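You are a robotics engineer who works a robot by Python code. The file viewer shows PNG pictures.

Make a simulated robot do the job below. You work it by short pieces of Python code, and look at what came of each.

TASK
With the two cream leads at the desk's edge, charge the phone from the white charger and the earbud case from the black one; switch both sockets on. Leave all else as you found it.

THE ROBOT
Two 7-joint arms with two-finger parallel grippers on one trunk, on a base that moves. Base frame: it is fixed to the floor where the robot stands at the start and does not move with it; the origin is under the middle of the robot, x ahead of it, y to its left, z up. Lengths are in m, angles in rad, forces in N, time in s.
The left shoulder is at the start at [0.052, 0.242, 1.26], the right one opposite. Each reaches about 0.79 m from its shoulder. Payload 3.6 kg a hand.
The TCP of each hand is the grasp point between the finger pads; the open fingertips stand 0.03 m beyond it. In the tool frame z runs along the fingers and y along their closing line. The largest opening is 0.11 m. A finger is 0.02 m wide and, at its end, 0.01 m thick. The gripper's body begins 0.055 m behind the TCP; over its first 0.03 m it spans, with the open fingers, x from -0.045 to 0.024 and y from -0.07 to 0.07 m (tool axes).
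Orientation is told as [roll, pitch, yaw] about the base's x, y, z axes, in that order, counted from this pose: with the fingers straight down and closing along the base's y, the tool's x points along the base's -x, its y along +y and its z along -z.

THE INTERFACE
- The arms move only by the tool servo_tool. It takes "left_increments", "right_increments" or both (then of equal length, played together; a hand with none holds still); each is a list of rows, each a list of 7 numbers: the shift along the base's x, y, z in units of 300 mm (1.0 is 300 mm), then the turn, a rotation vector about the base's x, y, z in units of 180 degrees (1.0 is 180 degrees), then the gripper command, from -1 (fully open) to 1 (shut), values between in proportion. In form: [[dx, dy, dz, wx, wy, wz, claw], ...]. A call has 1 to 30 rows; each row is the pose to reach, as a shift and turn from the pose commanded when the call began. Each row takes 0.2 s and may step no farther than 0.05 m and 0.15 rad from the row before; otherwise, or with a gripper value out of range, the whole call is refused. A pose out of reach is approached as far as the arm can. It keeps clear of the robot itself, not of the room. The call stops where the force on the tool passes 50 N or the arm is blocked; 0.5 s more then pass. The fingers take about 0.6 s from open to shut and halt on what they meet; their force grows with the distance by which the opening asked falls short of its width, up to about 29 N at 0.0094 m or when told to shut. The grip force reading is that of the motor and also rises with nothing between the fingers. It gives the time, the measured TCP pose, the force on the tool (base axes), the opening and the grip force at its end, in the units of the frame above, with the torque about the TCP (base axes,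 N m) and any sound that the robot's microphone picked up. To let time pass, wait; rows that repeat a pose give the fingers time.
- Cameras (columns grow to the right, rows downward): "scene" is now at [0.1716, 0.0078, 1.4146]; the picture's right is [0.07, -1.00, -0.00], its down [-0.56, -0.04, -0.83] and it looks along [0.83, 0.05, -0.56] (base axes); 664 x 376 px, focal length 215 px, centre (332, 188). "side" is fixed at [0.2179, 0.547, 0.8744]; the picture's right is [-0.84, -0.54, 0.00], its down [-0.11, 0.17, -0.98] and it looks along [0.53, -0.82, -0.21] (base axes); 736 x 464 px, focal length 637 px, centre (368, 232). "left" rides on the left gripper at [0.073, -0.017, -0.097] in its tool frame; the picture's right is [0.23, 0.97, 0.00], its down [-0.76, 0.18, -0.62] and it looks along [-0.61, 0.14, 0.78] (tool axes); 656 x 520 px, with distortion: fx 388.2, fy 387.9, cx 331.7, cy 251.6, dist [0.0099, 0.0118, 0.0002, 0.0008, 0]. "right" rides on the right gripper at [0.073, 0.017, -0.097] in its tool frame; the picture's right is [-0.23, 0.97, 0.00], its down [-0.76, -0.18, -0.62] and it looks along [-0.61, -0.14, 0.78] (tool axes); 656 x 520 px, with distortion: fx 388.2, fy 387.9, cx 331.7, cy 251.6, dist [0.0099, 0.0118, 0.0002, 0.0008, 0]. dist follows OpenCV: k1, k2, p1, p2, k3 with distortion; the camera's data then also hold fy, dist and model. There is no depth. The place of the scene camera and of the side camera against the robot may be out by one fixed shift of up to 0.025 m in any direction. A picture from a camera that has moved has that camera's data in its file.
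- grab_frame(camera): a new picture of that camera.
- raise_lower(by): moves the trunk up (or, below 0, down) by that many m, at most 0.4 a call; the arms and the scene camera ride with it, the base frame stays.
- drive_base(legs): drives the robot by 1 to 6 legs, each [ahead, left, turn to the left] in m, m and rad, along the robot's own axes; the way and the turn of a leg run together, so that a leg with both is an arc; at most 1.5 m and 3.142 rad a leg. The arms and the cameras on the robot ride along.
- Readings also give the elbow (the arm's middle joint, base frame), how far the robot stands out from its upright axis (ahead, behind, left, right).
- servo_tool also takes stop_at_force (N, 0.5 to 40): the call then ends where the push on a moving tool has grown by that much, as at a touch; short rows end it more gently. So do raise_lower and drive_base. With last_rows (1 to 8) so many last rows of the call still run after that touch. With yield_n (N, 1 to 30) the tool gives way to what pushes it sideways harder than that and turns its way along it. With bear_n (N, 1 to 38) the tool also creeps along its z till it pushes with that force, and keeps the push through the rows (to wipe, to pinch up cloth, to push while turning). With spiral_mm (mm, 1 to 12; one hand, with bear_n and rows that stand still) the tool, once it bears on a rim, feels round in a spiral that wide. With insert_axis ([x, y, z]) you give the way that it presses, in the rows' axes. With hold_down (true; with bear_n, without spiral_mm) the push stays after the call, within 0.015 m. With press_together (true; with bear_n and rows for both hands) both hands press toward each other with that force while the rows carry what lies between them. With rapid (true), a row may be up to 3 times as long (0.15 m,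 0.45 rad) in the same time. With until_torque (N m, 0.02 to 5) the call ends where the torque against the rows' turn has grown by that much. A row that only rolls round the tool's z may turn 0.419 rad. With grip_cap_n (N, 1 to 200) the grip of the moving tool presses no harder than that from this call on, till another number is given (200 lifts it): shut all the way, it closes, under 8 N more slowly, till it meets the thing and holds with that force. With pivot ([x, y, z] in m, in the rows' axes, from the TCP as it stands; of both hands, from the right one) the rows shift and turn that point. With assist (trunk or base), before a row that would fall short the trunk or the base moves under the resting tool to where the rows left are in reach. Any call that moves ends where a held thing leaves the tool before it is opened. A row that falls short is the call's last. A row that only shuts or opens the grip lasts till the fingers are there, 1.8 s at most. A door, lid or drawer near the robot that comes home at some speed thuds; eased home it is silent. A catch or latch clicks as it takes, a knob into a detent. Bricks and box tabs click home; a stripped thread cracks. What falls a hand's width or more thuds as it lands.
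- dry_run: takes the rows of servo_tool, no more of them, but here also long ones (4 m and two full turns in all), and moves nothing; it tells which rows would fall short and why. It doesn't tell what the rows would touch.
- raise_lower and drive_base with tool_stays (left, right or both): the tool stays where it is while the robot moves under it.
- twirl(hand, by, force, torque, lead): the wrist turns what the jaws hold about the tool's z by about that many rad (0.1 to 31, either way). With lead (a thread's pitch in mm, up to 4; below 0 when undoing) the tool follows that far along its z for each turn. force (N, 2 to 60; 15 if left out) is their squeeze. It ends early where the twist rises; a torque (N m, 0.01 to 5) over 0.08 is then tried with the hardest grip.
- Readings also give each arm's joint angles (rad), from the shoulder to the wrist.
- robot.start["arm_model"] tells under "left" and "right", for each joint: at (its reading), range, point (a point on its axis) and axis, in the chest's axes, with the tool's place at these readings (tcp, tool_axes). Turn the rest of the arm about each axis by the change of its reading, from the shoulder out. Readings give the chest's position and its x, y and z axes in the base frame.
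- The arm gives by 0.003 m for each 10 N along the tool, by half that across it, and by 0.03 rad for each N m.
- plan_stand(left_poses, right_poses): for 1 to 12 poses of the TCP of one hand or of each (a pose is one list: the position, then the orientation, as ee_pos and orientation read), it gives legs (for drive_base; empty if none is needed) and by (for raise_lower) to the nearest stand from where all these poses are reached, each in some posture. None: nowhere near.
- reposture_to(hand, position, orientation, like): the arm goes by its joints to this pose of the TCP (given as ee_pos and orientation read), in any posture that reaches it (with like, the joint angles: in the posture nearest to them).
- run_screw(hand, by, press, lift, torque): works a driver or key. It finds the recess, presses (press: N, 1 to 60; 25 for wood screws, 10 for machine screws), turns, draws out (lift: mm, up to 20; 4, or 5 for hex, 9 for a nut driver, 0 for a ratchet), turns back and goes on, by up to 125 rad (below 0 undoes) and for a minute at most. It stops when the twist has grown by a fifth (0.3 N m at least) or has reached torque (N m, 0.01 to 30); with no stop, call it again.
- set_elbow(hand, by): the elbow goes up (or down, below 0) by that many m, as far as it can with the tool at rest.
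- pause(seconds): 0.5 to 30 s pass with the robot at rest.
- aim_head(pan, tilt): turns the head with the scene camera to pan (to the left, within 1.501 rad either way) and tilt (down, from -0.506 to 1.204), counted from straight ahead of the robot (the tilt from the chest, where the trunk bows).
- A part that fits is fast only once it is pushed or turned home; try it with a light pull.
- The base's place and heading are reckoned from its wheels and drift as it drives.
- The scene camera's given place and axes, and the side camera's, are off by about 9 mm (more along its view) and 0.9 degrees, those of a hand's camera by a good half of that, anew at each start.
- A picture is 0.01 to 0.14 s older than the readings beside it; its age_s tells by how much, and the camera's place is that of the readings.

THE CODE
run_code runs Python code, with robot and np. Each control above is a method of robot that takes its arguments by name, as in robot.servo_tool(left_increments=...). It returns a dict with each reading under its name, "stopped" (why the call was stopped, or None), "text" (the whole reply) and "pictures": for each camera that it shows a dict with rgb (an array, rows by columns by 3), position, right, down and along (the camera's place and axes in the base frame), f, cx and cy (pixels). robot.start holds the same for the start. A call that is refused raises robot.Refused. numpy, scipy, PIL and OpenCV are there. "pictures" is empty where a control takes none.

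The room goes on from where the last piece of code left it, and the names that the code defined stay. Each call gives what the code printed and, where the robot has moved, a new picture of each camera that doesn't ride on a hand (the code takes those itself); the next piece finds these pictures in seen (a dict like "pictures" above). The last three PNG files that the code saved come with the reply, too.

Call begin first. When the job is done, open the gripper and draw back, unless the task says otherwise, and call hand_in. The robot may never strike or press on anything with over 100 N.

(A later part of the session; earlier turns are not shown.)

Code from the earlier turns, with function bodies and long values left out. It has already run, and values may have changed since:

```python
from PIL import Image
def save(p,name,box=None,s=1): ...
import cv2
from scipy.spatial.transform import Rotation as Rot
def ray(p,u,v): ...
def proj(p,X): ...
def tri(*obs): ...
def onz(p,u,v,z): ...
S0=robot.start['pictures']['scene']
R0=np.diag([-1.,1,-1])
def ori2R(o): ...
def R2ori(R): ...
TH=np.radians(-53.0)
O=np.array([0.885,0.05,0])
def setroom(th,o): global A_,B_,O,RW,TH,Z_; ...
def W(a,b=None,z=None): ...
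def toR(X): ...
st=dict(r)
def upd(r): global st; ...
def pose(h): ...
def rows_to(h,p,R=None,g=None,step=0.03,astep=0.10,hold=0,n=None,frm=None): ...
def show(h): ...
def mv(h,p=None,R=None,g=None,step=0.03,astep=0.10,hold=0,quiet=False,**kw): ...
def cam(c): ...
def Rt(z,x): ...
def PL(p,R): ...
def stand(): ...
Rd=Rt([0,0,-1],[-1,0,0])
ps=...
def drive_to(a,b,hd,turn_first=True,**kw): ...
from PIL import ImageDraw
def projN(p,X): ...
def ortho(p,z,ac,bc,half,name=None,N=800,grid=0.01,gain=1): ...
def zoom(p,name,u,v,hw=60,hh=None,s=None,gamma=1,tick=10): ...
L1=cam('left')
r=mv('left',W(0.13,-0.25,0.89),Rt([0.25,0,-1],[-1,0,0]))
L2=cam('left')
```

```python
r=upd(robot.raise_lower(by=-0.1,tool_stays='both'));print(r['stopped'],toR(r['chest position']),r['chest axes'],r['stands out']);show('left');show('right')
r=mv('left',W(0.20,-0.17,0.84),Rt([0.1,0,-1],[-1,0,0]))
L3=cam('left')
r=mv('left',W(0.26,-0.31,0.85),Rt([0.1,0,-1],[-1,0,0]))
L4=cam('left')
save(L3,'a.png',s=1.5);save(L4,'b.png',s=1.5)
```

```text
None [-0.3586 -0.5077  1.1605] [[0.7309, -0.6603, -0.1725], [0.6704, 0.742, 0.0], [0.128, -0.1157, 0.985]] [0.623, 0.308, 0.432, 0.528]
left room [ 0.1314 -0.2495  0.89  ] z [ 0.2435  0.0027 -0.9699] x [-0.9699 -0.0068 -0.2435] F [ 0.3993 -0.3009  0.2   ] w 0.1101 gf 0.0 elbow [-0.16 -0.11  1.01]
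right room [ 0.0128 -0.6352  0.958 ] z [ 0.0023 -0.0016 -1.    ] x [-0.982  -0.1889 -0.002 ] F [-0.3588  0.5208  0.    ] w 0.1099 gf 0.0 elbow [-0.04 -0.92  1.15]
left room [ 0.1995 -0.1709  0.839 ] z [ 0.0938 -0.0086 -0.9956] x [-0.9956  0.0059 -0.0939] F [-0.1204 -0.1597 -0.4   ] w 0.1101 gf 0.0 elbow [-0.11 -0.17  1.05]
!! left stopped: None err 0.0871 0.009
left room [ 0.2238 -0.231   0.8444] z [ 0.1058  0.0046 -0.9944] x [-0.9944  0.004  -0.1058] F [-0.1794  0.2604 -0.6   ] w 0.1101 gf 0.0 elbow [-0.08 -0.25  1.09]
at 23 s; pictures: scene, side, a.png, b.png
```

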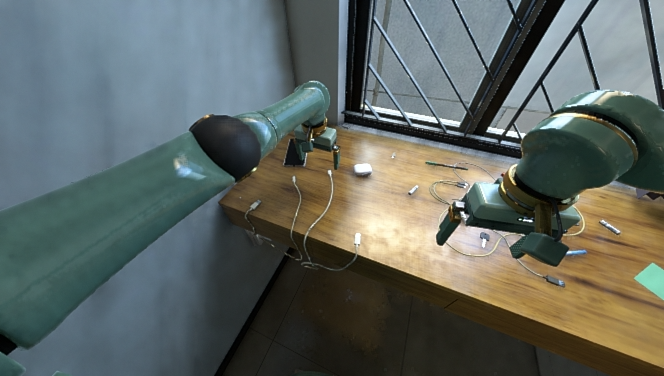

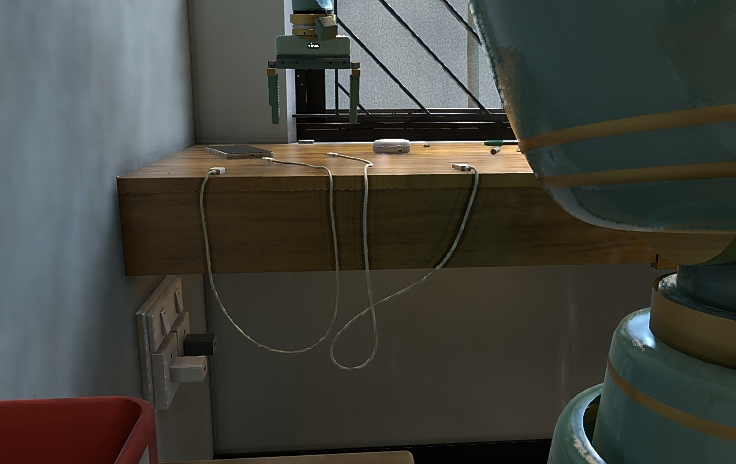

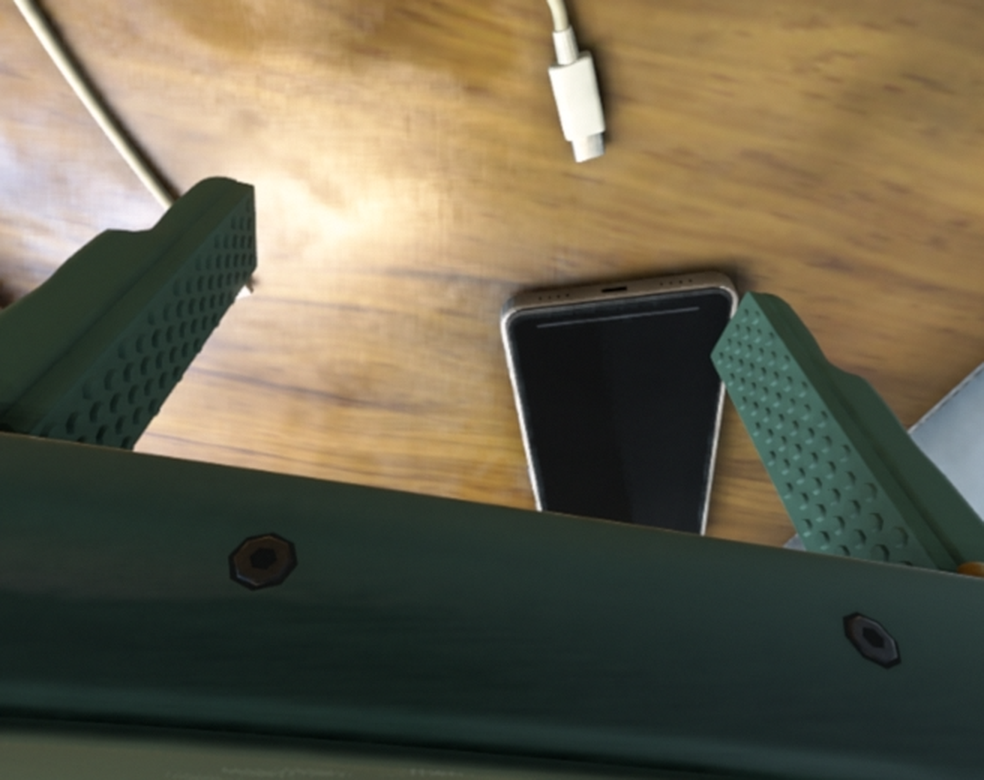

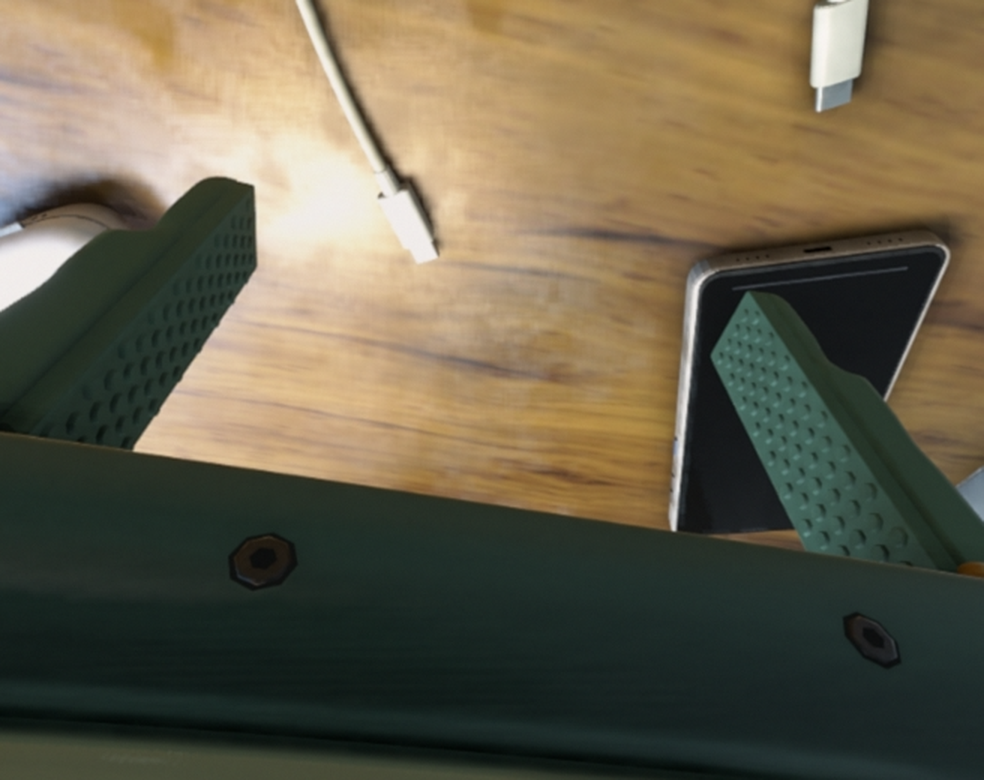

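```python
AM=robot.start['arm_model']
def chest_now(): return np.array(st['chest position']),np.array(st['chest axes']).T
def chest_at(a,b,hd,h):
    pit=0.0893-0.84*h; Rz=Rot.from_euler('z',TH+np.radians(hd)).as_matrix()
    return W(a,b,0)+Rz@np.array([0.366*np.sin(pit),0,1.2612+h]),Rz@Rot.from_euler('y',pit).as_matrix()
def rod(ax,t):
    K=np.array([[0,-ax[2],ax[1]],[ax[2],0,-ax[0]],[-ax[1],ax[0],0]]);return np.eye(3)+np.sin(t)*K+(1-np.cos(t))*K@K
for h in AM:
    m=AM[h]; m['P']=np.array(m['point']); m['AX']=np.array(m['axis']);m['AX']/=np.linalg.norm(m['AX'],axis=1)[:,None]; m['RG']=np.array(m['range'])
    m['TR']=Rot.from_matrix(np.array(m['tool_axes']).T).as_matrix()
def fk(h,q,ch=None):
    m=AM[h]; c,Rc=ch if ch is not None else chest_now(); R=Rc.copy(); t=c.copy(); pts=[];axs=[]
    for i in range(7):
        pts.append(R@m['P'][i]+t);axs.append(R@m['AX'][i])
        Ri=rod(m['AX'][i],q[i]-m['at'][i]); t=t+R@(m['P'][i]-Ri@m['P'][i]); R=R@Ri
    return R@np.array(m['tcp'])+t,R@m['TR'],np.array(pts),np.array(axs)
def ik(h,p,R,q0,ch=None,it=60):
    q=np.array(q0,float);RG=AM[h]['RG']
    for k in range(it):
        P,Rr,pts,axs=fk(h,q,ch); e=np.r_[p-P,0.3*Rot.from_matrix(R@Rr.T).as_rotvec()]
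        if np.linalg.norm(e)<2e-4: break
        J=np.vstack([np.cross(axs,P-pts).T,0.3*axs.T])
        dq=J.T@np.linalg.solve(J@J.T+1e-4*np.eye(6),e)
        lim=((q<=RG[:,0]+0.031)&(dq<0))|((q>=RG[:,1]-0.031)&(dq>0))
        if lim.any():
            J[:,lim]=0;dq=J.T@np.linalg.solve(J@J.T+1e-4*np.eye(6),e)
        dq*=min(1,0.4/max(1e-9,np.abs(dq).max())); q=np.clip(q+dq,RG[:,0]+0.03,RG[:,1]-0.03)
    return q,np.linalg.norm(e)
rng=np.random.default_rng(0)
def iks(h,p,R,ch=None,n=30):
    RG=AM[h]['RG'];out=[]
    for i in range(n):
        q,e=ik(h,p,R,rng.uniform(RG[:,0],RG[:,1]),ch)
        if e<1e-3: out.append(q)
    return out
for h in AM:
    P,R,pts,_=fk(h,st[h+'_joint angles']); print(P-pose(h)[0],Rot.from_matrix(R@pose(h)[1].T).as_rotvec(),st[h+'_joint angles']); print(np.array([toR(x) for x in pts]))
zoom(L3,'a.png',400,130,110,s=4);zoom(L4,'b.png',540,100,110,s=4);zoom(L1,'c.png',560,135,50,s=8)
```

```text
[-0.001   0.0012  0.0006] [ 0.0003 -0.0001  0.0005] [1.466, -0.049, -0.88, 0.215, 1.295, -1.588, 0.494]
[[-0.3737 -0.3336  1.1587]
 [-0.3866 -0.2668  1.1587]
 [-0.2973 -0.2543  1.1332]
 [-0.0811 -0.2464  1.0918]
 [ 0.0081 -0.227   1.06  ]
 [ 0.2021 -0.2319  1.0339]
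 [ 0.2079 -0.2316  0.9792]]
[-0.0013  0.0001  0.0014] [ 0.0011 -0.0003  0.0023] [1.712, 0.892, -1.576, 2.203, -2.211, 1.895, -2.44]
[[-0.3079 -0.6746  1.1588]
 [-0.295  -0.7414  1.1589]
 [-0.2236 -0.8019  1.1571]
 [-0.038  -0.9206  1.1522]
 [-0.0026 -0.8306  1.1501]
 [ 0.0109 -0.6353  1.1475]
 [ 0.0109 -0.6353  1.0926]]
at 23 s; pictures: a.png, b.png, c.png
```

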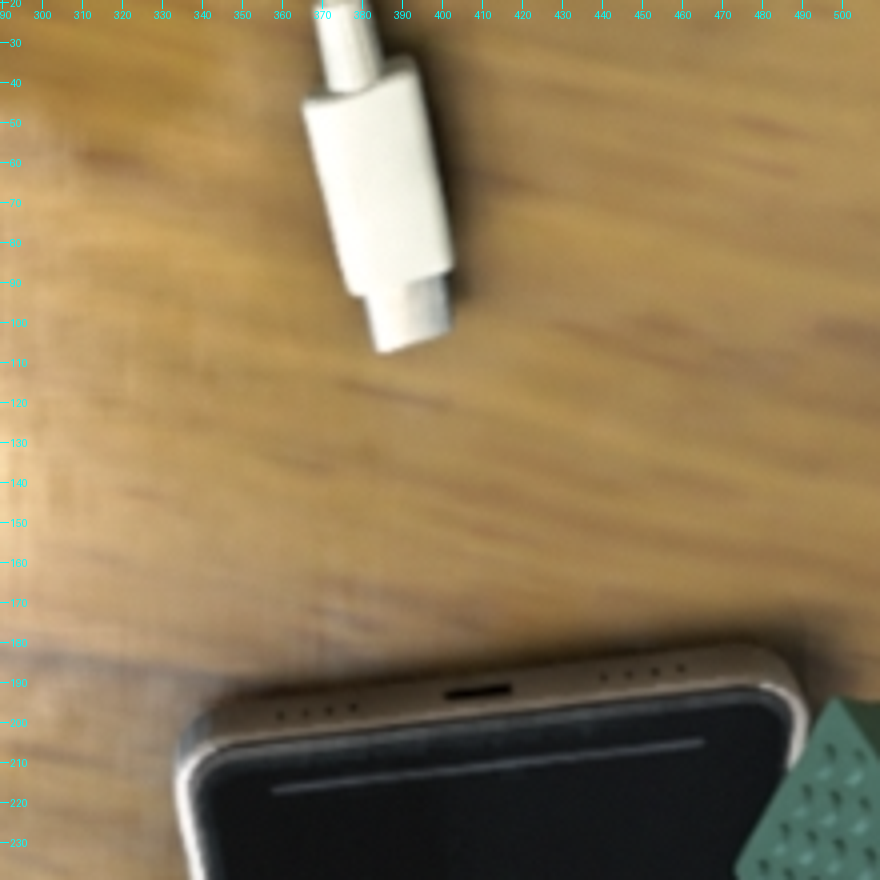

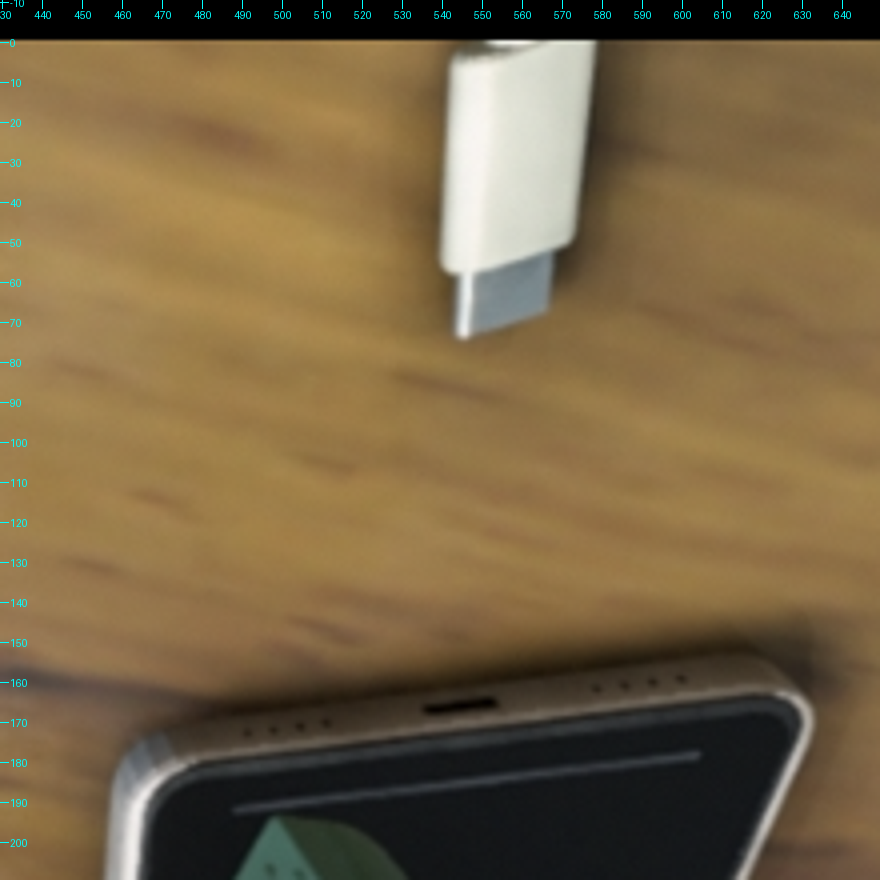

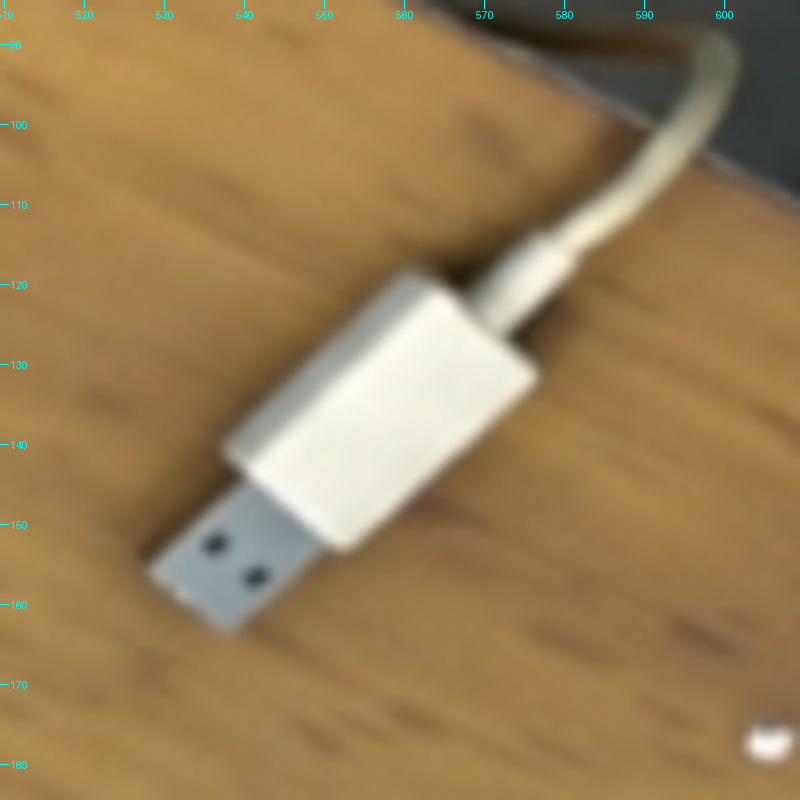

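```python
def cam(c):
    p=dict(robot.grab_frame(camera=c)['pictures'][c])
    if c in('left','right'):
        p['hand']=c; p['tp'],p['tR']=pose(c); p['raw']=(p['position'].copy(),np.column_stack([p['right'],p['down'],p['along']]))
        if c in CAL: applycal(p)
    return p
CAL={}
def applycal(p,cal=None):
    cal=CAL[p['hand']] if cal is None else cal
    c,Rc=p['raw']; U,_,Vt=np.linalg.svd(Rc);Rc=U@Vt
    p['position']=c+Rc@cal[:3]; R2=Rc@Rot.from_rotvec(cal[3:6]).as_matrix()
    p['right'],p['down'],p['along']=R2.T; return p
def Ryt(yaw,tilt=0,roll=0):
    # fingers down, camera behind; yaw (deg) from a; tilt: fingertips forward; roll: about heading
    return RW@Rot.from_euler('xyz',np.radians([roll,-tilt,yaw])).as_matrix()@R0
def settle(h='left',t=0.5): return upd(robot.pause(seconds=t))
calL=[]
for (a,b,z,yaw,tilt,roll) in [(0.15,-0.27,0.86,0,0,0),(0.12,-0.27,0.86,0,25,0),(0.13,-0.24,0.86,-45,10,0),(0.15,-0.27,0.92,-20,-10,0),(0.13,-0.3,0.86,40,10,0),(0.13,-0.28,0.87,10,10,20),(0.13,-0.26,0.87,0,10,-20),(0.19,-0.29,0.84,-15,20,0)]:
    mv('left',W(a,b,z),Ryt(yaw,tilt,roll));settle();calL.append(cam('left'))
def sheet(ps,name,cols=4,s=0.5):
    w,hh=int(656*s),int(520*s);im=Image.new('RGB',(w*cols,hh*(-(-len(ps)//cols))))
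    for i,p in enumerate(ps): im.paste(Image.fromarray(p['rgb']).resize((w,hh)),((i%cols)*w,(i//cols)*hh))
    im.save(name)
sheet(calL,'a.png');save(calL[-1],'b.png',s=1.5)
```

```text
left room [ 0.1487 -0.2707  0.8615] z [ 0.006  0.008 -1.   ] x [-1.    -0.006 -0.006] F [-0.0185  0.64   -0.1   ] w 0.1101 gf 0.1 elbow [-0.12 -0.18  1.01]
left room [ 0.1198 -0.2702  0.8609] z [ 0.4223 -0.0064 -0.9064] x [-0.9064  0.0072 -0.4223] F [-0.9606 -0.2778  0.2   ] w 0.1101 gf 0.0 elbow [-0.2  -0.12  0.96]
left room [ 0.1319 -0.2392  0.8584] z [ 0.117  -0.125  -0.9852] x [-0.6942  0.6992 -0.1712] F [-0.5011 -0.4989 -0.7   ] w 0.1101 gf 0.0 elbow [-0.16 -0.12  1.  ]
left room [ 0.1493 -0.2694  0.9189] z [-0.158   0.0635 -0.9854] x [-0.9267  0.3351  0.1702] F [0.2002 0.0995 0.7   ] w 0.1101 gf 0.1 elbow [-0.1  -0.19  1.08]
left room [ 0.1298 -0.3014  0.8622] z [ 0.1352  0.1021 -0.9855] x [-0.7538 -0.6349 -0.1692] F [0.2407 0.3195 0.8   ] w 0.1101 gf 0.0 elbow [-0.13 -0.15  1.03]
left room [ 0.1303 -0.2785  0.8686] z [ 0.1084  0.3717 -0.922 ] x [-0.97   -0.1635 -0.18  ] F [-0.1805 -0.2396 -0.6   ] w 0.1101 gf 0.0 elbow [-0.11 -0.16  1.04]
left room [ 0.1303 -0.2611  0.8714] z [ 0.1588 -0.3434 -0.9257] x [-0.9854  0.0029 -0.1702] F [-0.9989  0.5023  0.    ] w 0.1101 gf 0.0 elbow [-0.17 -0.1   1.  ]
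left room [ 0.1882 -0.2907  0.8402] z [ 0.3321 -0.089  -0.939 ] x [-0.9077  0.2405 -0.3438] F [0.4803 0.1389 0.2   ] w 0.1101 gf 0.0 elbow [-0.14 -0.15  1.  ]
at 41 s; pictures: scene, side, a.png, b.png
```

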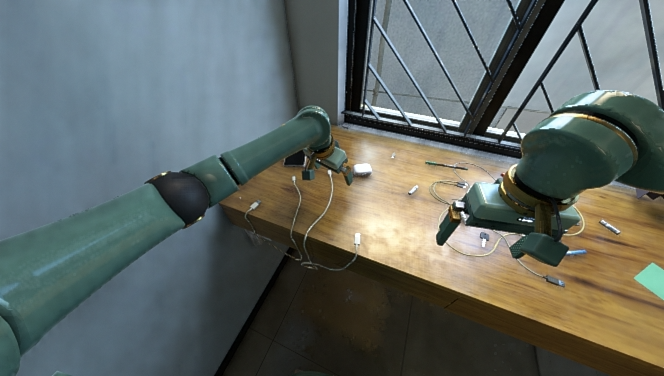

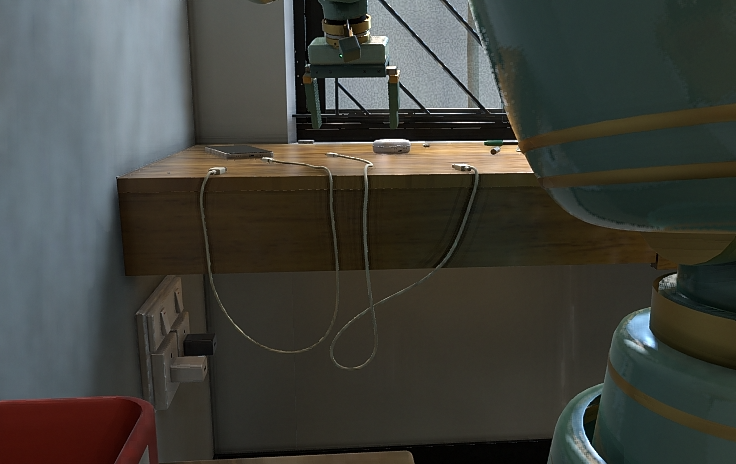

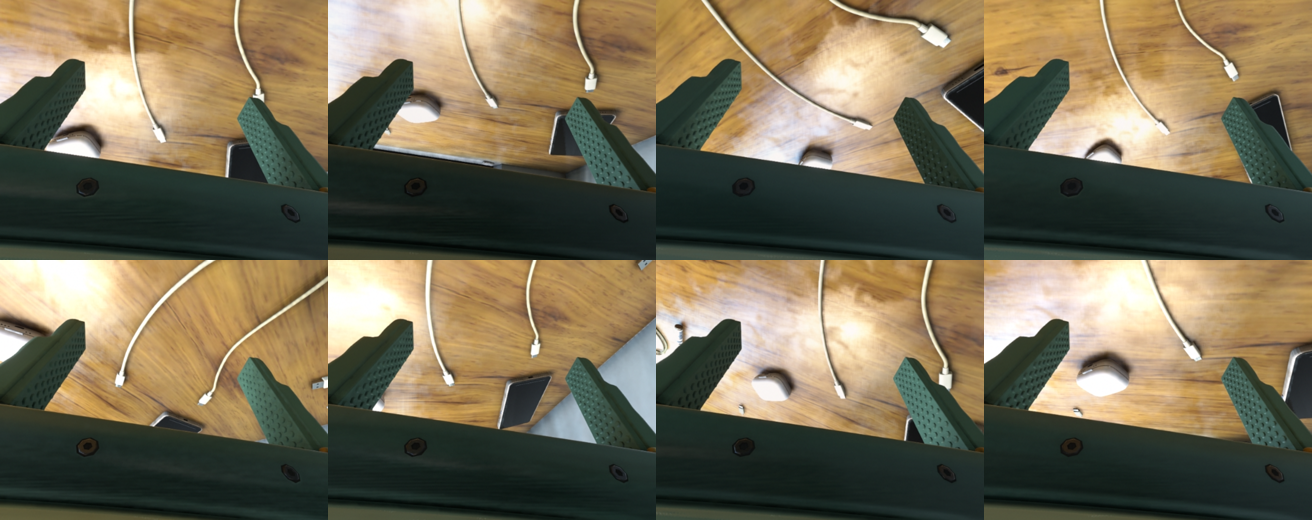

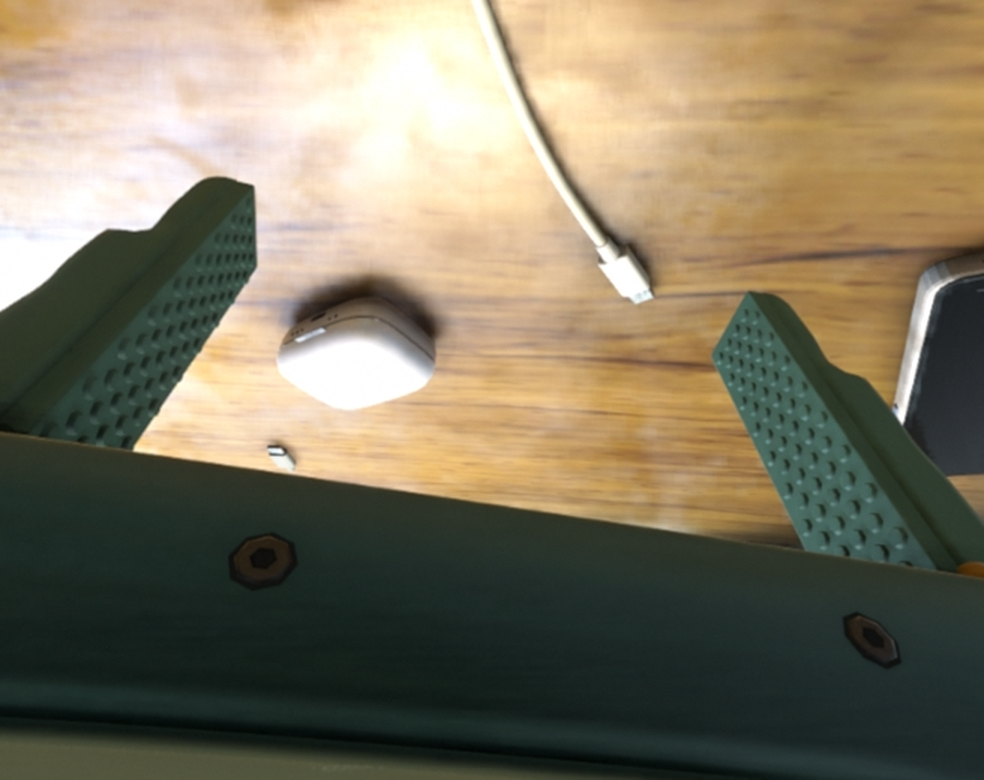

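```python
from scipy.optimize import least_squares
def freemask(h):
    m=np.zeros((520,656),'u1')
    if h=='left': poly=[(0,0),(656,0),(656,320),(585,240),(550,225),(520,187),(495,187),(466,238),(525,358),(105,293),(178,182),(178,115),(135,110),(95,145),(65,145),(0,195)]
    else: poly=[(0,0),(656,0),(656,220),(600,168),(570,165),(540,130),(497,137),(495,198),(578,312),(180,365),(222,245),(195,200),(165,205),(115,260),(45,370),(0,385)]
    cv2.fillPoly(m,[np.array(poly)],1);m[:3]=0;m[:,:3]=0;m[:,-3:]=0;return m
def raysN(p,uv):
    K=np.array([[p['f'],0,p['cx']],[0,p['fy'],p['cy']],[0,0,1]])
    xy=cv2.undistortPoints(uv.reshape(-1,1,2).astype(float),K,np.array(p['dist'],float))[:,0]
    return p['along']+xy[:,:1]*p['right']+xy[:,1:]*p['down']
def planeN(p,uv,z):
    d=raysN(p,uv);return p['position']+d*((z-p['position'][2])/d[:,2])[:,None]
def matches(ps,z,ar,br,res=0.0005,srch=24,hw=20,thr=0.6):
    aa,bb=np.meshgrid(np.arange(ar[0],ar[1],res),np.arange(br[0],br[1],res),indexing='ij')
    X=O+np.stack([aa,bb,np.full_like(aa,z)],-1)@RW.T; ims_=[];ms=[]
    for p in ps:
        u,v=projN(p,X);u=u.astype('f4');v=v.astype('f4')
        rgb=p['rgb'].astype('f4'); g=np.log(rgb[...,0]+rgb[...,1]+20)
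        wood=((rgb[...,0]>rgb[...,2]*1.25)&(rgb[...,0]>rgb[...,1]*1.08)&(rgb[...,0]>70)&(rgb[...,0]<250)).astype('u1')*freemask(p['hand'])
        im=cv2.remap(g,u,v,cv2.INTER_LINEAR);m=cv2.remap(wood,u,v,cv2.INTER_NEAREST)*((X-p['position'])@p['along']>0.03)
        im=cv2.GaussianBlur(im,(0,0),1.0)-cv2.GaussianBlur(im,(0,0),5)
        ims_.append(im);ms.append(cv2.erode(m.astype('u1'),np.ones((2*hw+13,2*hw+13),'u1')))
    out=[]
    for i in range(len(ps)):
        for j in range(i+1,len(ps)):
            U=[];V=[]
            for y in range(hw+srch,aa.shape[0]-hw-srch-1,22):
                for x in range(hw+srch,aa.shape[1]-hw-srch-1,22):
                    if not(ms[i][y,x] and ms[j][y,x]): continue
                    c=cv2.matchTemplate(ims_[j][y-hw-srch:y+hw+srch+1,x-hw-srch:x+hw+srch+1],ims_[i][y-hw:y+hw+1,x-hw:x+hw+1],cv2.TM_CCOEFF_NORMED)
                    k,l=np.unravel_index(c.argmax(),c.shape)
                    if c[k,l]<thr or min(k,l)==0 or max(k,l)==2*srch: continue
                    H=np.array([[c[k+1,l]+c[k-1,l]-2*c[k,l],(c[k+1,l+1]+c[k-1,l-1]-c[k+1,l-1]-c[k-1,l+1])/4],[0,c[k,l+1]+c[k,l-1]-2*c[k,l]]]);H[1,0]=H[0,1]
                    if np.linalg.eigvalsh(-H)[0]<0.012: continue
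                    d=-np.linalg.solve(H,[(c[k+1,l]-c[k-1,l])/2,(c[k,l+1]-c[k,l-1])/2])
                    U.append(projN(ps[i],X[y,x]));V.append(projN(ps[j],X[y,x]+RW@np.array([(k-srch+d[0])*res,(l-srch+d[1])*res,0])))
            if len(U)>3: out.append((i,j,np.array(U),np.array(V)))
    return out
def calib(ps,x0,ar,br):
    x=np.array(x0,float)
    for srch in (26,8,5):
        for p in ps: applycal(p,x[:6])
        M=matches(ps,x[6],ar,br,srch=srch)
        def f(x):
            for p in ps: applycal(p,x[:6])
            return np.concatenate([((planeN(ps[i],U,x[6])-planeN(ps[j],V,x[6]))[:,:2]).ravel()*1000 for i,j,U,V in M]+[x[:3]/0.01,x[3:6]/0.02])
        s=least_squares(f,x,loss='soft_l1',f_scale=0.4,x_scale=0.001);x=s.x
        print(len(s.fun)//2,'med',np.median(np.abs(s.fun)).round(3),(x*1000).round(2))
    f(x);return x
xL=calib(calL,[0,0,0,0,0,0,0.768],(0.01,0.42),(-0.5,-0.02))
CAL['left']=xL[:6]
zoom(calL[-1],'a.png',418,182,30,s=14,tick=5);zoom(calL[-1],'b.png',225,225,50,s=9,gamma=0.7)
```

```text
701 med 0.591 [ -3.96   1.51  15.45  -1.93   3.89   3.07 762.35]
716 med 0.599 [ -4.84   1.33  14.71  -2.17   9.38   4.23 761.4 ]
656 med 0.509 [ -4.34   1.58  16.07  -1.72   4.8    3.32 762.3 ]
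at 41 s; pictures: a.png, b.png
```

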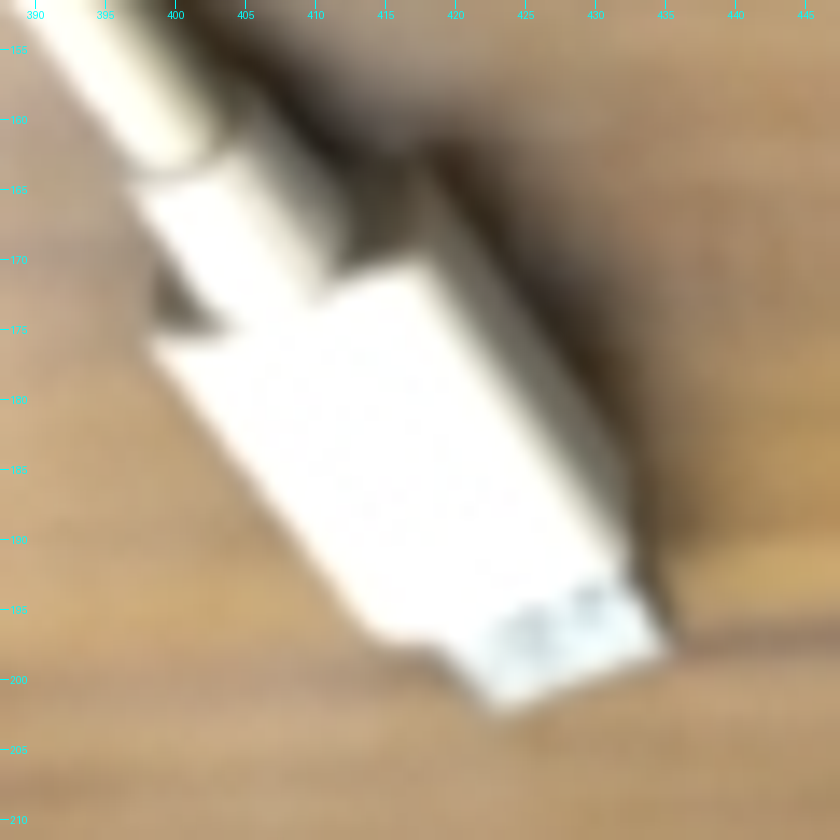

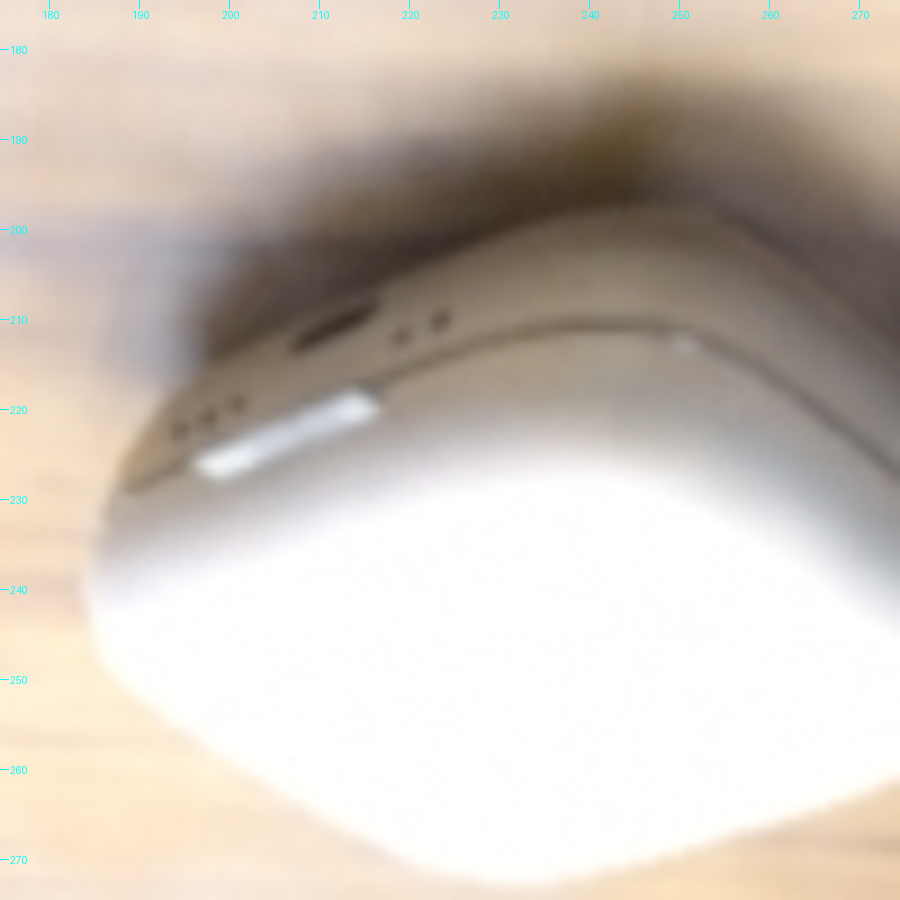

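```python
p=calL[0]
for cal in (np.zeros(6),xL[:6]):
    applycal(p,cal)
    print([proj(p,p['tp']+p['tR']@np.array([x,y,0.03])).round(1) for y in(-0.055,0.055) for x in (0.01,-0.01)])
print(np.array([(253,185),(256,268),(752,292),(712,355)])/1.5)
for p in calL:
    c,Rc=p['raw']; print(p['tR'].T@(c-p['tp']),Rot.from_matrix(p['tR'].T@Rc).as_rotvec())
for p in calL: applycal(p,xL[:6])
M=matches(calL,xL[6],(0.01,0.42),(-0.5,-0.02),srch=12)
for i,j,U,V in M:
    e=(planeN(calL[i],U,xL[6])-planeN(calL[j],V,xL[6]))@RW*1000
    print(i,j,len(U),np.median(e,0)[:2].round(2),np.median(np.abs(e-np.median(e,0)),0)[:2].round(2))
zoom(p,'a.png',150,150,45,s=10);zoom(p,'b.png',500,220,45,s=10)
```

```text
[array([179.7, 132.3]), array([180.3, 183.9]), array([480.6, 197.1]), array([457.9, 238.6])]
[array([170.2, 109.6]), array([171.9, 170.1]), array([509.7, 184.4]), array([481.9, 231.7])]
[[168.6667 123.3333]
 [170.6667 178.6667]
 [501.3333 194.6667]
 [474.6667 236.6667]]
[ 0.0706 -0.0165 -0.0973] [-0.5674 -0.4511  1.2867]
[ 0.0709 -0.0152 -0.0953] [-0.5688 -0.4498  1.2883]
[ 0.0722 -0.0149 -0.0957] [-0.5652 -0.4501  1.2878]
[ 0.0721 -0.017  -0.0983] [-0.5653 -0.4518  1.2833]
[ 0.0722 -0.0169 -0.096 ] [-0.5652 -0.4531  1.2874]
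[ 0.0714 -0.0185 -0.096 ] [-0.5689 -0.4528  1.2853]
[ 0.0716 -0.0152 -0.0953] [-0.5684 -0.4497  1.2882]
[ 0.0729 -0.0161 -0.0976] [-0.5681 -0.4519  1.2864]
0 1 42 [-0.14 -0.76] [0.1  0.16]
0 2 5 [ 1.95 -1.17] [0.2 0.4]
0 3 49 [0.61 0.71] [0.13 0.23]
0 4 40 [0.06 0.55] [0.13 0.13]
0 5 48 [-0.9  -0.43] [0.16 0.12]
0 6 16 [-0.64 -1.08] [0.07 0.08]
0 7 15 [0.21 0.08] [0.12 0.39]
1 2 6 [ 3.14 -1.02] [0.4  0.67]
1 3 33 [0.59 1.34] [0.13 0.14]
1 4 37 [0.44 1.31] [0.33 0.27]
1 5 47 [-0.51  0.24] [0.2  0.18]
1 6 23 [-0.26 -0.28] [0.05 0.21]
1 7 50 [-0.23  0.54] [0.44 0.25]
2 3 6 [-1.01  2.58] [0.07 0.07]
2 4 10 [-1.94  2.05] [0.14 0.27]
2 5 8 [-3.49  0.74] [0.19 0.3 ]
2 6 7 [-3.54  0.67] [0.24 0.21]
2 7 6 [-3.46  1.1 ] [0.18 0.35]
3 4 43 [-0.6  -0.18] [0.22 0.24]
3 5 57 [-1.57 -1.1 ] [0.32 0.27]
3 6 12 [-0.71 -1.82] [0.11 0.17]
3 7 11 [ 0.   -1.02] [0.04 0.24]
4 5 52 [-1.02 -1.19] [0.08 0.18]
4 6 24 [-1.25 -1.78] [0.22 0.17]
4 7 17 [-0.07 -0.84] [0.13 0.28]
5 6 16 [ 0.09 -0.5 ] [0.09 0.14]
5 7 15 [1.02 0.17] [0.11 0.22]
6 7 7 [0.43 0.83] [0.34 0.17]
at 41 s; pictures: a.png, b.png
```

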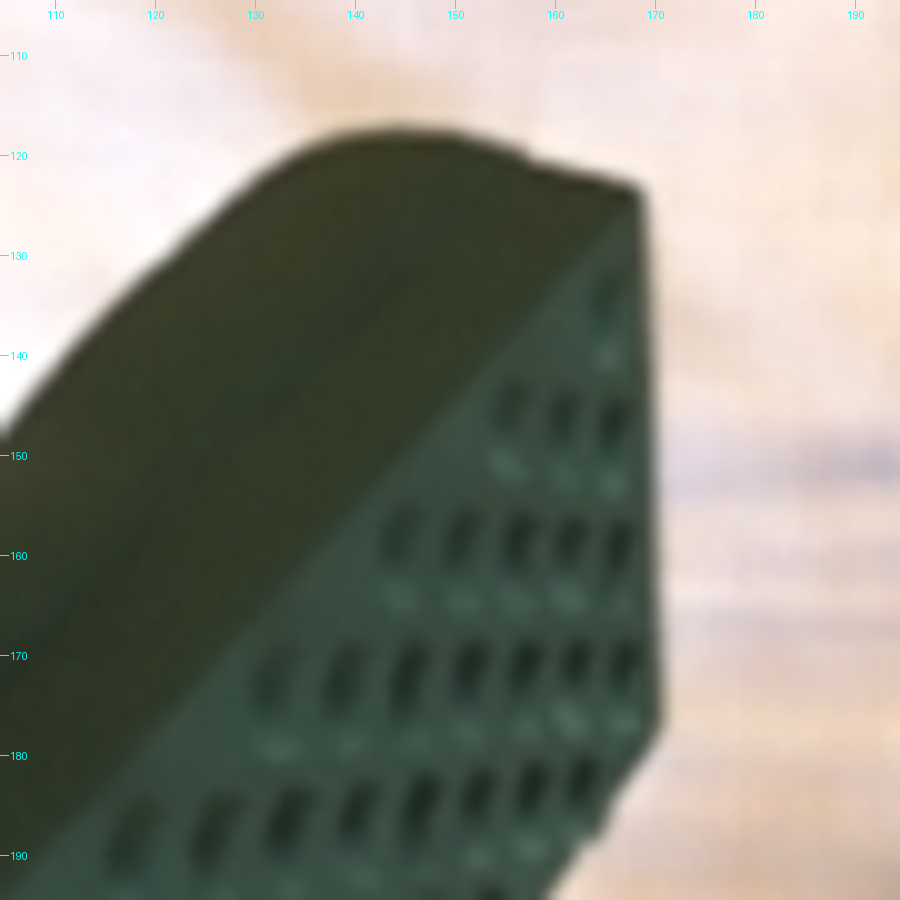

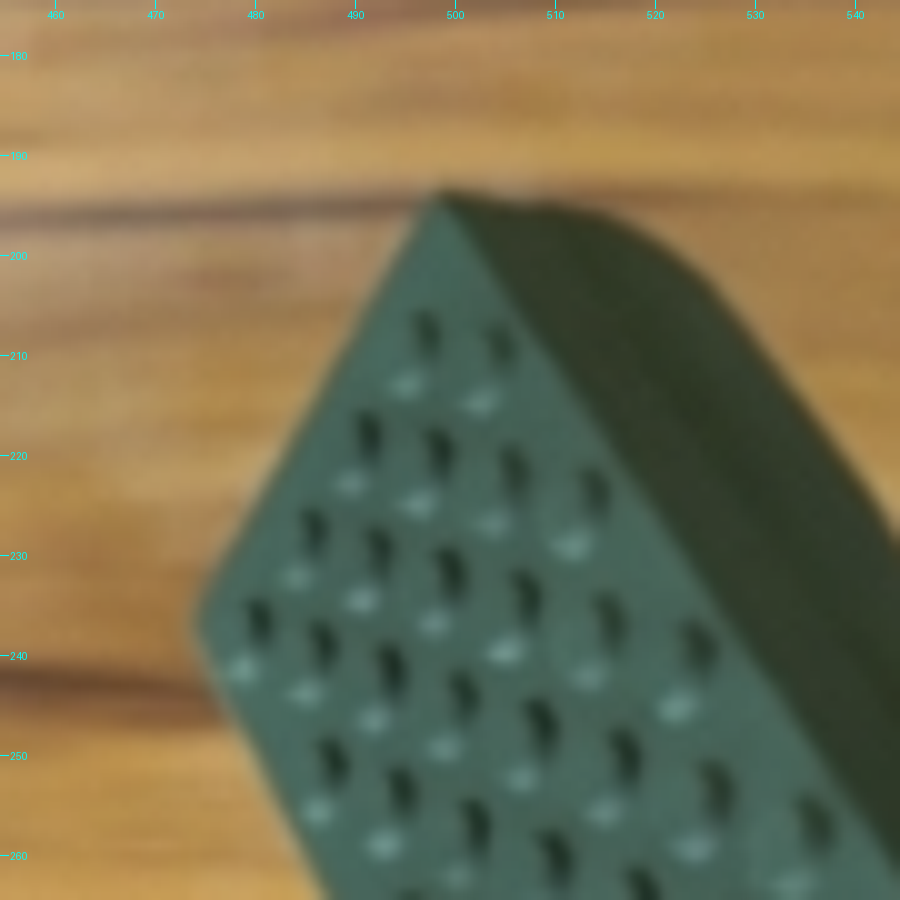

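```python
def orth(R):
    U,_,Vt=np.linalg.svd(R);return U@Vt
def setcam(p,c,Rc):
    p['position']=c;p['right'],p['down'],p['along']=Rc.T;return p
NOM={}
def nominal(ps):
    return np.mean([p['tR'].T@(p['raw'][0]-p['tp']) for p in ps],0),orth(np.mean([p['tR'].T@p['raw'][1] for p in ps],0))
NOM['left']=nominal(calL);print(NOM['left'])
FT={'left':[((0.01,-0.05505,0.03),(168.7,122.8)),((-0.01,-0.05505,0.03),(170.8,177.8)),((0.01,0.05505,0.03),(498.2,193.0)),((-0.01,0.05505,0.03),(473.8,236.4))]}
def mount(h,x): 
    c,R=NOM[h];return c+R@x[:3],R@Rot.from_rotvec(x[3:6]).as_matrix()
def ba(ps,x0,ar,br,wf=1.0):
    h=ps[0]['hand'];n=len(ps);x=np.r_[x0,np.zeros(6*n)]
    def put(x):
        c,R=mount(h,x)
        for k,p in enumerate(ps):
            d=x[7+6*k:13+6*k];tR=Rot.from_rotvec(d[3:]).as_matrix()@p['tR'];setcam(p,p['tp']+d[:3]+tR@c,tR@R)
    for srch in (16,6):
        put(x);M=matches(ps,x[6],ar,br,srch=srch)
        def f(x):
            put(x);res=[]
            for i,j,U,V in M:
                u,v=projN(ps[j],planeN(ps[i],U,x[6]));e=np.r_[u-V[:,0],v-V[:,1]]/0.4;res.append(e/np.sqrt(np.sqrt(1+e*e))*0.5)
            q=setcam(dict(ps[0]),*mount(h,x))
            ft=np.concatenate([(proj(q,X)-uv)/0.7*wf for X,uv in FT[h]])
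            f.ft=ft*0.7/wf;f.e=np.concatenate(res)
            return np.r_[f.e,ft,(x[7:].reshape(-1,6)/np.array([.001]*3+[.002]*3)).ravel(),x[:3]/0.01,x[3:6]/0.01]
        s=least_squares(f,x,x_scale=0.001,max_nfev=25);x=s.x;f(x)
        print(len(f.e)//2,np.median(np.abs(f.e)).round(2),(x[:7]*1000).round(2),f.ft.round(1))
    print((x[7:].reshape(-1,6)*1000).round(1))
    return x
x=ba(calL,xL,(0.01,0.42),(-0.5,-0.02),wf=0.01)
x=ba(calL,xL,(0.01,0.42),(-0.5,-0.02))
print('vs raw camera pose')
for p in calL:
    c,Rc=p['raw'];print(((p['position']-(c+Rc@x[:3]))*1000).round(1))
```

```text
(array([ 0.0717, -0.0163, -0.0964]), array([[ 0.2275, -0.7611, -0.6074],
       [ 0.9738,  0.1785,  0.1411],
       [ 0.001 , -0.6236,  0.7817]]))
682 0.12 [ -1.99   2.26  10.76   1.49   0.26   2.13 761.77] [ 1.7 -3.1  1.3 -1.1 -1.6 -2.5 -2.8 -0.7]
777 0.12 [ -2.08   2.18  10.84   0.8    0.64   1.75 761.89] [ 1.7 -3.3  1.3 -1.3 -1.3 -2.5 -2.6 -0.7]
[[ 0.6 -0.6  0.4 -0.1 -0.  -0.9]
 [ 1.6 -0.3 -0.4  1.3 -1.7  0.4]
 [-0.1 -0.   0.1 -0.5 -0.1 -1.6]
 [-0.3  0.6  0.8  0.2  0.3  2.1]
 [ 0.5  0.6 -0.2 -1.8  0.3 -0.5]
 [-1.2 -0.5 -0.3 -0.4 -0.8  0.9]
 [-0.6  0.5 -0.7  1.1  0.2 -0.1]
 [-0.4 -0.2  0.4 -0.2  0.1 -0.2]]
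682 0.13 [ -1.8    1.34  11.98   1.09  -2.19   3.98 761.16] [ 0.3 -1.2  0.2  1.1  0.4 -0.9 -1.1  1.2]
768 0.12 [ -1.84   1.26  11.98   0.53  -1.96   3.92 761.19] [ 0.3 -1.2  0.2  1.1  0.4 -0.9 -1.1  1.2]
[[ 0.7 -0.7  0.5  0.2 -0.1 -0.9]
 [ 1.5 -0.1 -0.4  1.1 -1.1  0.4]
 [-0.1 -0.2  0.2 -0.3 -0.1 -1.5]
 [-0.2  0.3  0.7  0.2 -0.1  2. ]
 [ 0.6  0.8 -0.1 -1.8  0.7 -0.5]
 [-1.4 -0.7 -0.2 -1.  -1.   0.8]
 [-0.4  0.5 -1.   1.4  0.2  0.2]
 [-0.7  0.1  0.4 -0.3  0.4 -0.1]]
vs raw camera pose
[ 0.2  0.5 -0.3]
[-0.2  0.1  0.3]
[-1.4 -0.3  1. ]
[ 0.5  0.3 -1.2]
[1.2 1.5 0.4]
[-0.6  1.1  0.7]
[-1.1  0.3  0.5]
[-0.3 -1.4 -0.2]
at 41 s; pictures: none, as the robot has not moved
```

```python
CAL={}
MNT={'left':mount('left',x)}
ZD=0.7612
def cam(c):
    p=dict(robot.grab_frame(camera=c)['pictures'][c])
    if c in('left','right'):
        p['hand']=c; p['tp'],p['tR']=pose(c); p['raw']=(p['position'].copy(),orth(np.column_stack([p['right'],p['down'],p['along']])))
        if c in MNT:
            tR=orth(p['tR']+p['raw'][1]@NOM[c][1].T); tp=(p['tp']+p['raw'][0]-tR@NOM[c][0])/2
            p['tp'],p['tR']=tp,tR; setcam(p,tp+tR@MNT[c][0],tR@MNT[c][1])
    return p
mv('left',W(0.02,-0.2,0.88),Ryt(0,20))
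calR=[]
for (a,b,z,yaw,tilt,roll) in [(0.10,-0.48,0.87,10,0,0),(0.08,-0.47,0.86,10,25,0),(0.10,-0.47,0.86,55,10,0),(0.13,-0.48,0.92,20,-10,0),(0.10,-0.46,0.86,-20,10,0),(0.10,-0.47,0.87,10,10,20),(0.10,-0.47,0.87,10,10,-15),(0.17,-0.44,0.83,30,25,0)]:
    mv('right',W(a,b,z),Ryt(yaw,tilt,roll));settle();calR.append(cam('right'))
sheet(calR,'a.png');
im=Image.new('RGB',(1440,720));im.paste(zoom(calR[0],None,190,235,45,s=8),(0,0));im.paste(zoom(calR[0],None,510,165,45,s=8),(720,0));im.save('b.png')
save(calR[-1],'c.png',s=1.5)
```

```text
!! left stopped: stopped in row 7 (left hand): the arm was blocked (forearm on something outside); the commanded pose is now the measured one err 0.0578 0.078
left room [ 0.0697 -0.2276  0.8694] z [ 0.3457 -0.026  -0.938 ] x [-0.9351  0.0731 -0.3467] F [-0.0613 -0.5799 -0.3   ] w 0.1101 gf 0.1 elbow [-0.22 -0.05  1.  ]
right room [ 0.0992 -0.48    0.8705] z [-0.0014 -0.0033 -1.    ] x [-0.9835 -0.181   0.002 ] F [-0.2615 -0.6794 -0.1   ] w 0.1099 gf 0.1 elbow [ 0.02 -0.75  1.11]
right room [ 0.0808 -0.4706  0.8612] z [ 0.4201  0.0757 -0.9043] x [-0.8904 -0.1584 -0.4268] F [ 0.0394 -0.2801 -0.6   ] w 0.1099 gf 0.1 elbow [ 0.01 -0.76  1.11]
right room [ 0.0995 -0.4694  0.859 ] z [ 0.0923  0.1455 -0.985 ] x [-0.5657 -0.8064 -0.1721] F [ 0.059  -0.4201 -0.6   ] w 0.1099 gf 0.1 elbow [ 0.02 -0.76  1.14]
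right room [ 0.129  -0.4805  0.9215] z [-0.1658 -0.0565 -0.9845] x [-0.9245 -0.3385  0.1751] F [0.7014 0.5984 0.5   ] w 0.1099 gf 0.1 elbow [ 0.01 -0.71  1.17]
right room [ 0.0997 -0.4579  0.8588] z [ 0.1616 -0.0593 -0.9851] x [-0.9247  0.3396 -0.1721] F [-0.7812 -0.5382 -0.2   ] w 0.1099 gf 0.0 elbow [ 0.02 -0.72  1.13]
right room [ 0.1016 -0.4717  0.87  ] z [ 0.1062  0.3647 -0.925 ] x [-0.9693 -0.1694 -0.178 ] F [ 0.2593 -0.3206 -0.4   ] w 0.1099 gf 0.0 elbow [ 0.01 -0.81  1.11]
right room [ 0.1    -0.47    0.8692] z [ 0.2093 -0.2249 -0.9516] x [-0.9705 -0.1666 -0.1741] F [ 0.4224  1.059  -0.1   ] w 0.1099 gf 0.0 elbow [ 0.01 -0.69  1.17]
right room [ 0.1718 -0.4413  0.8312] z [ 0.3634  0.2062 -0.9085] x [-0.7848 -0.4578 -0.4178] F [0.9803 0.1378 0.4   ] w 0.1099 gf 0.0 elbow [ 0.02 -0.74  1.11]
at 62 s; pictures: scene, side, a.png, b.png, c.png
```

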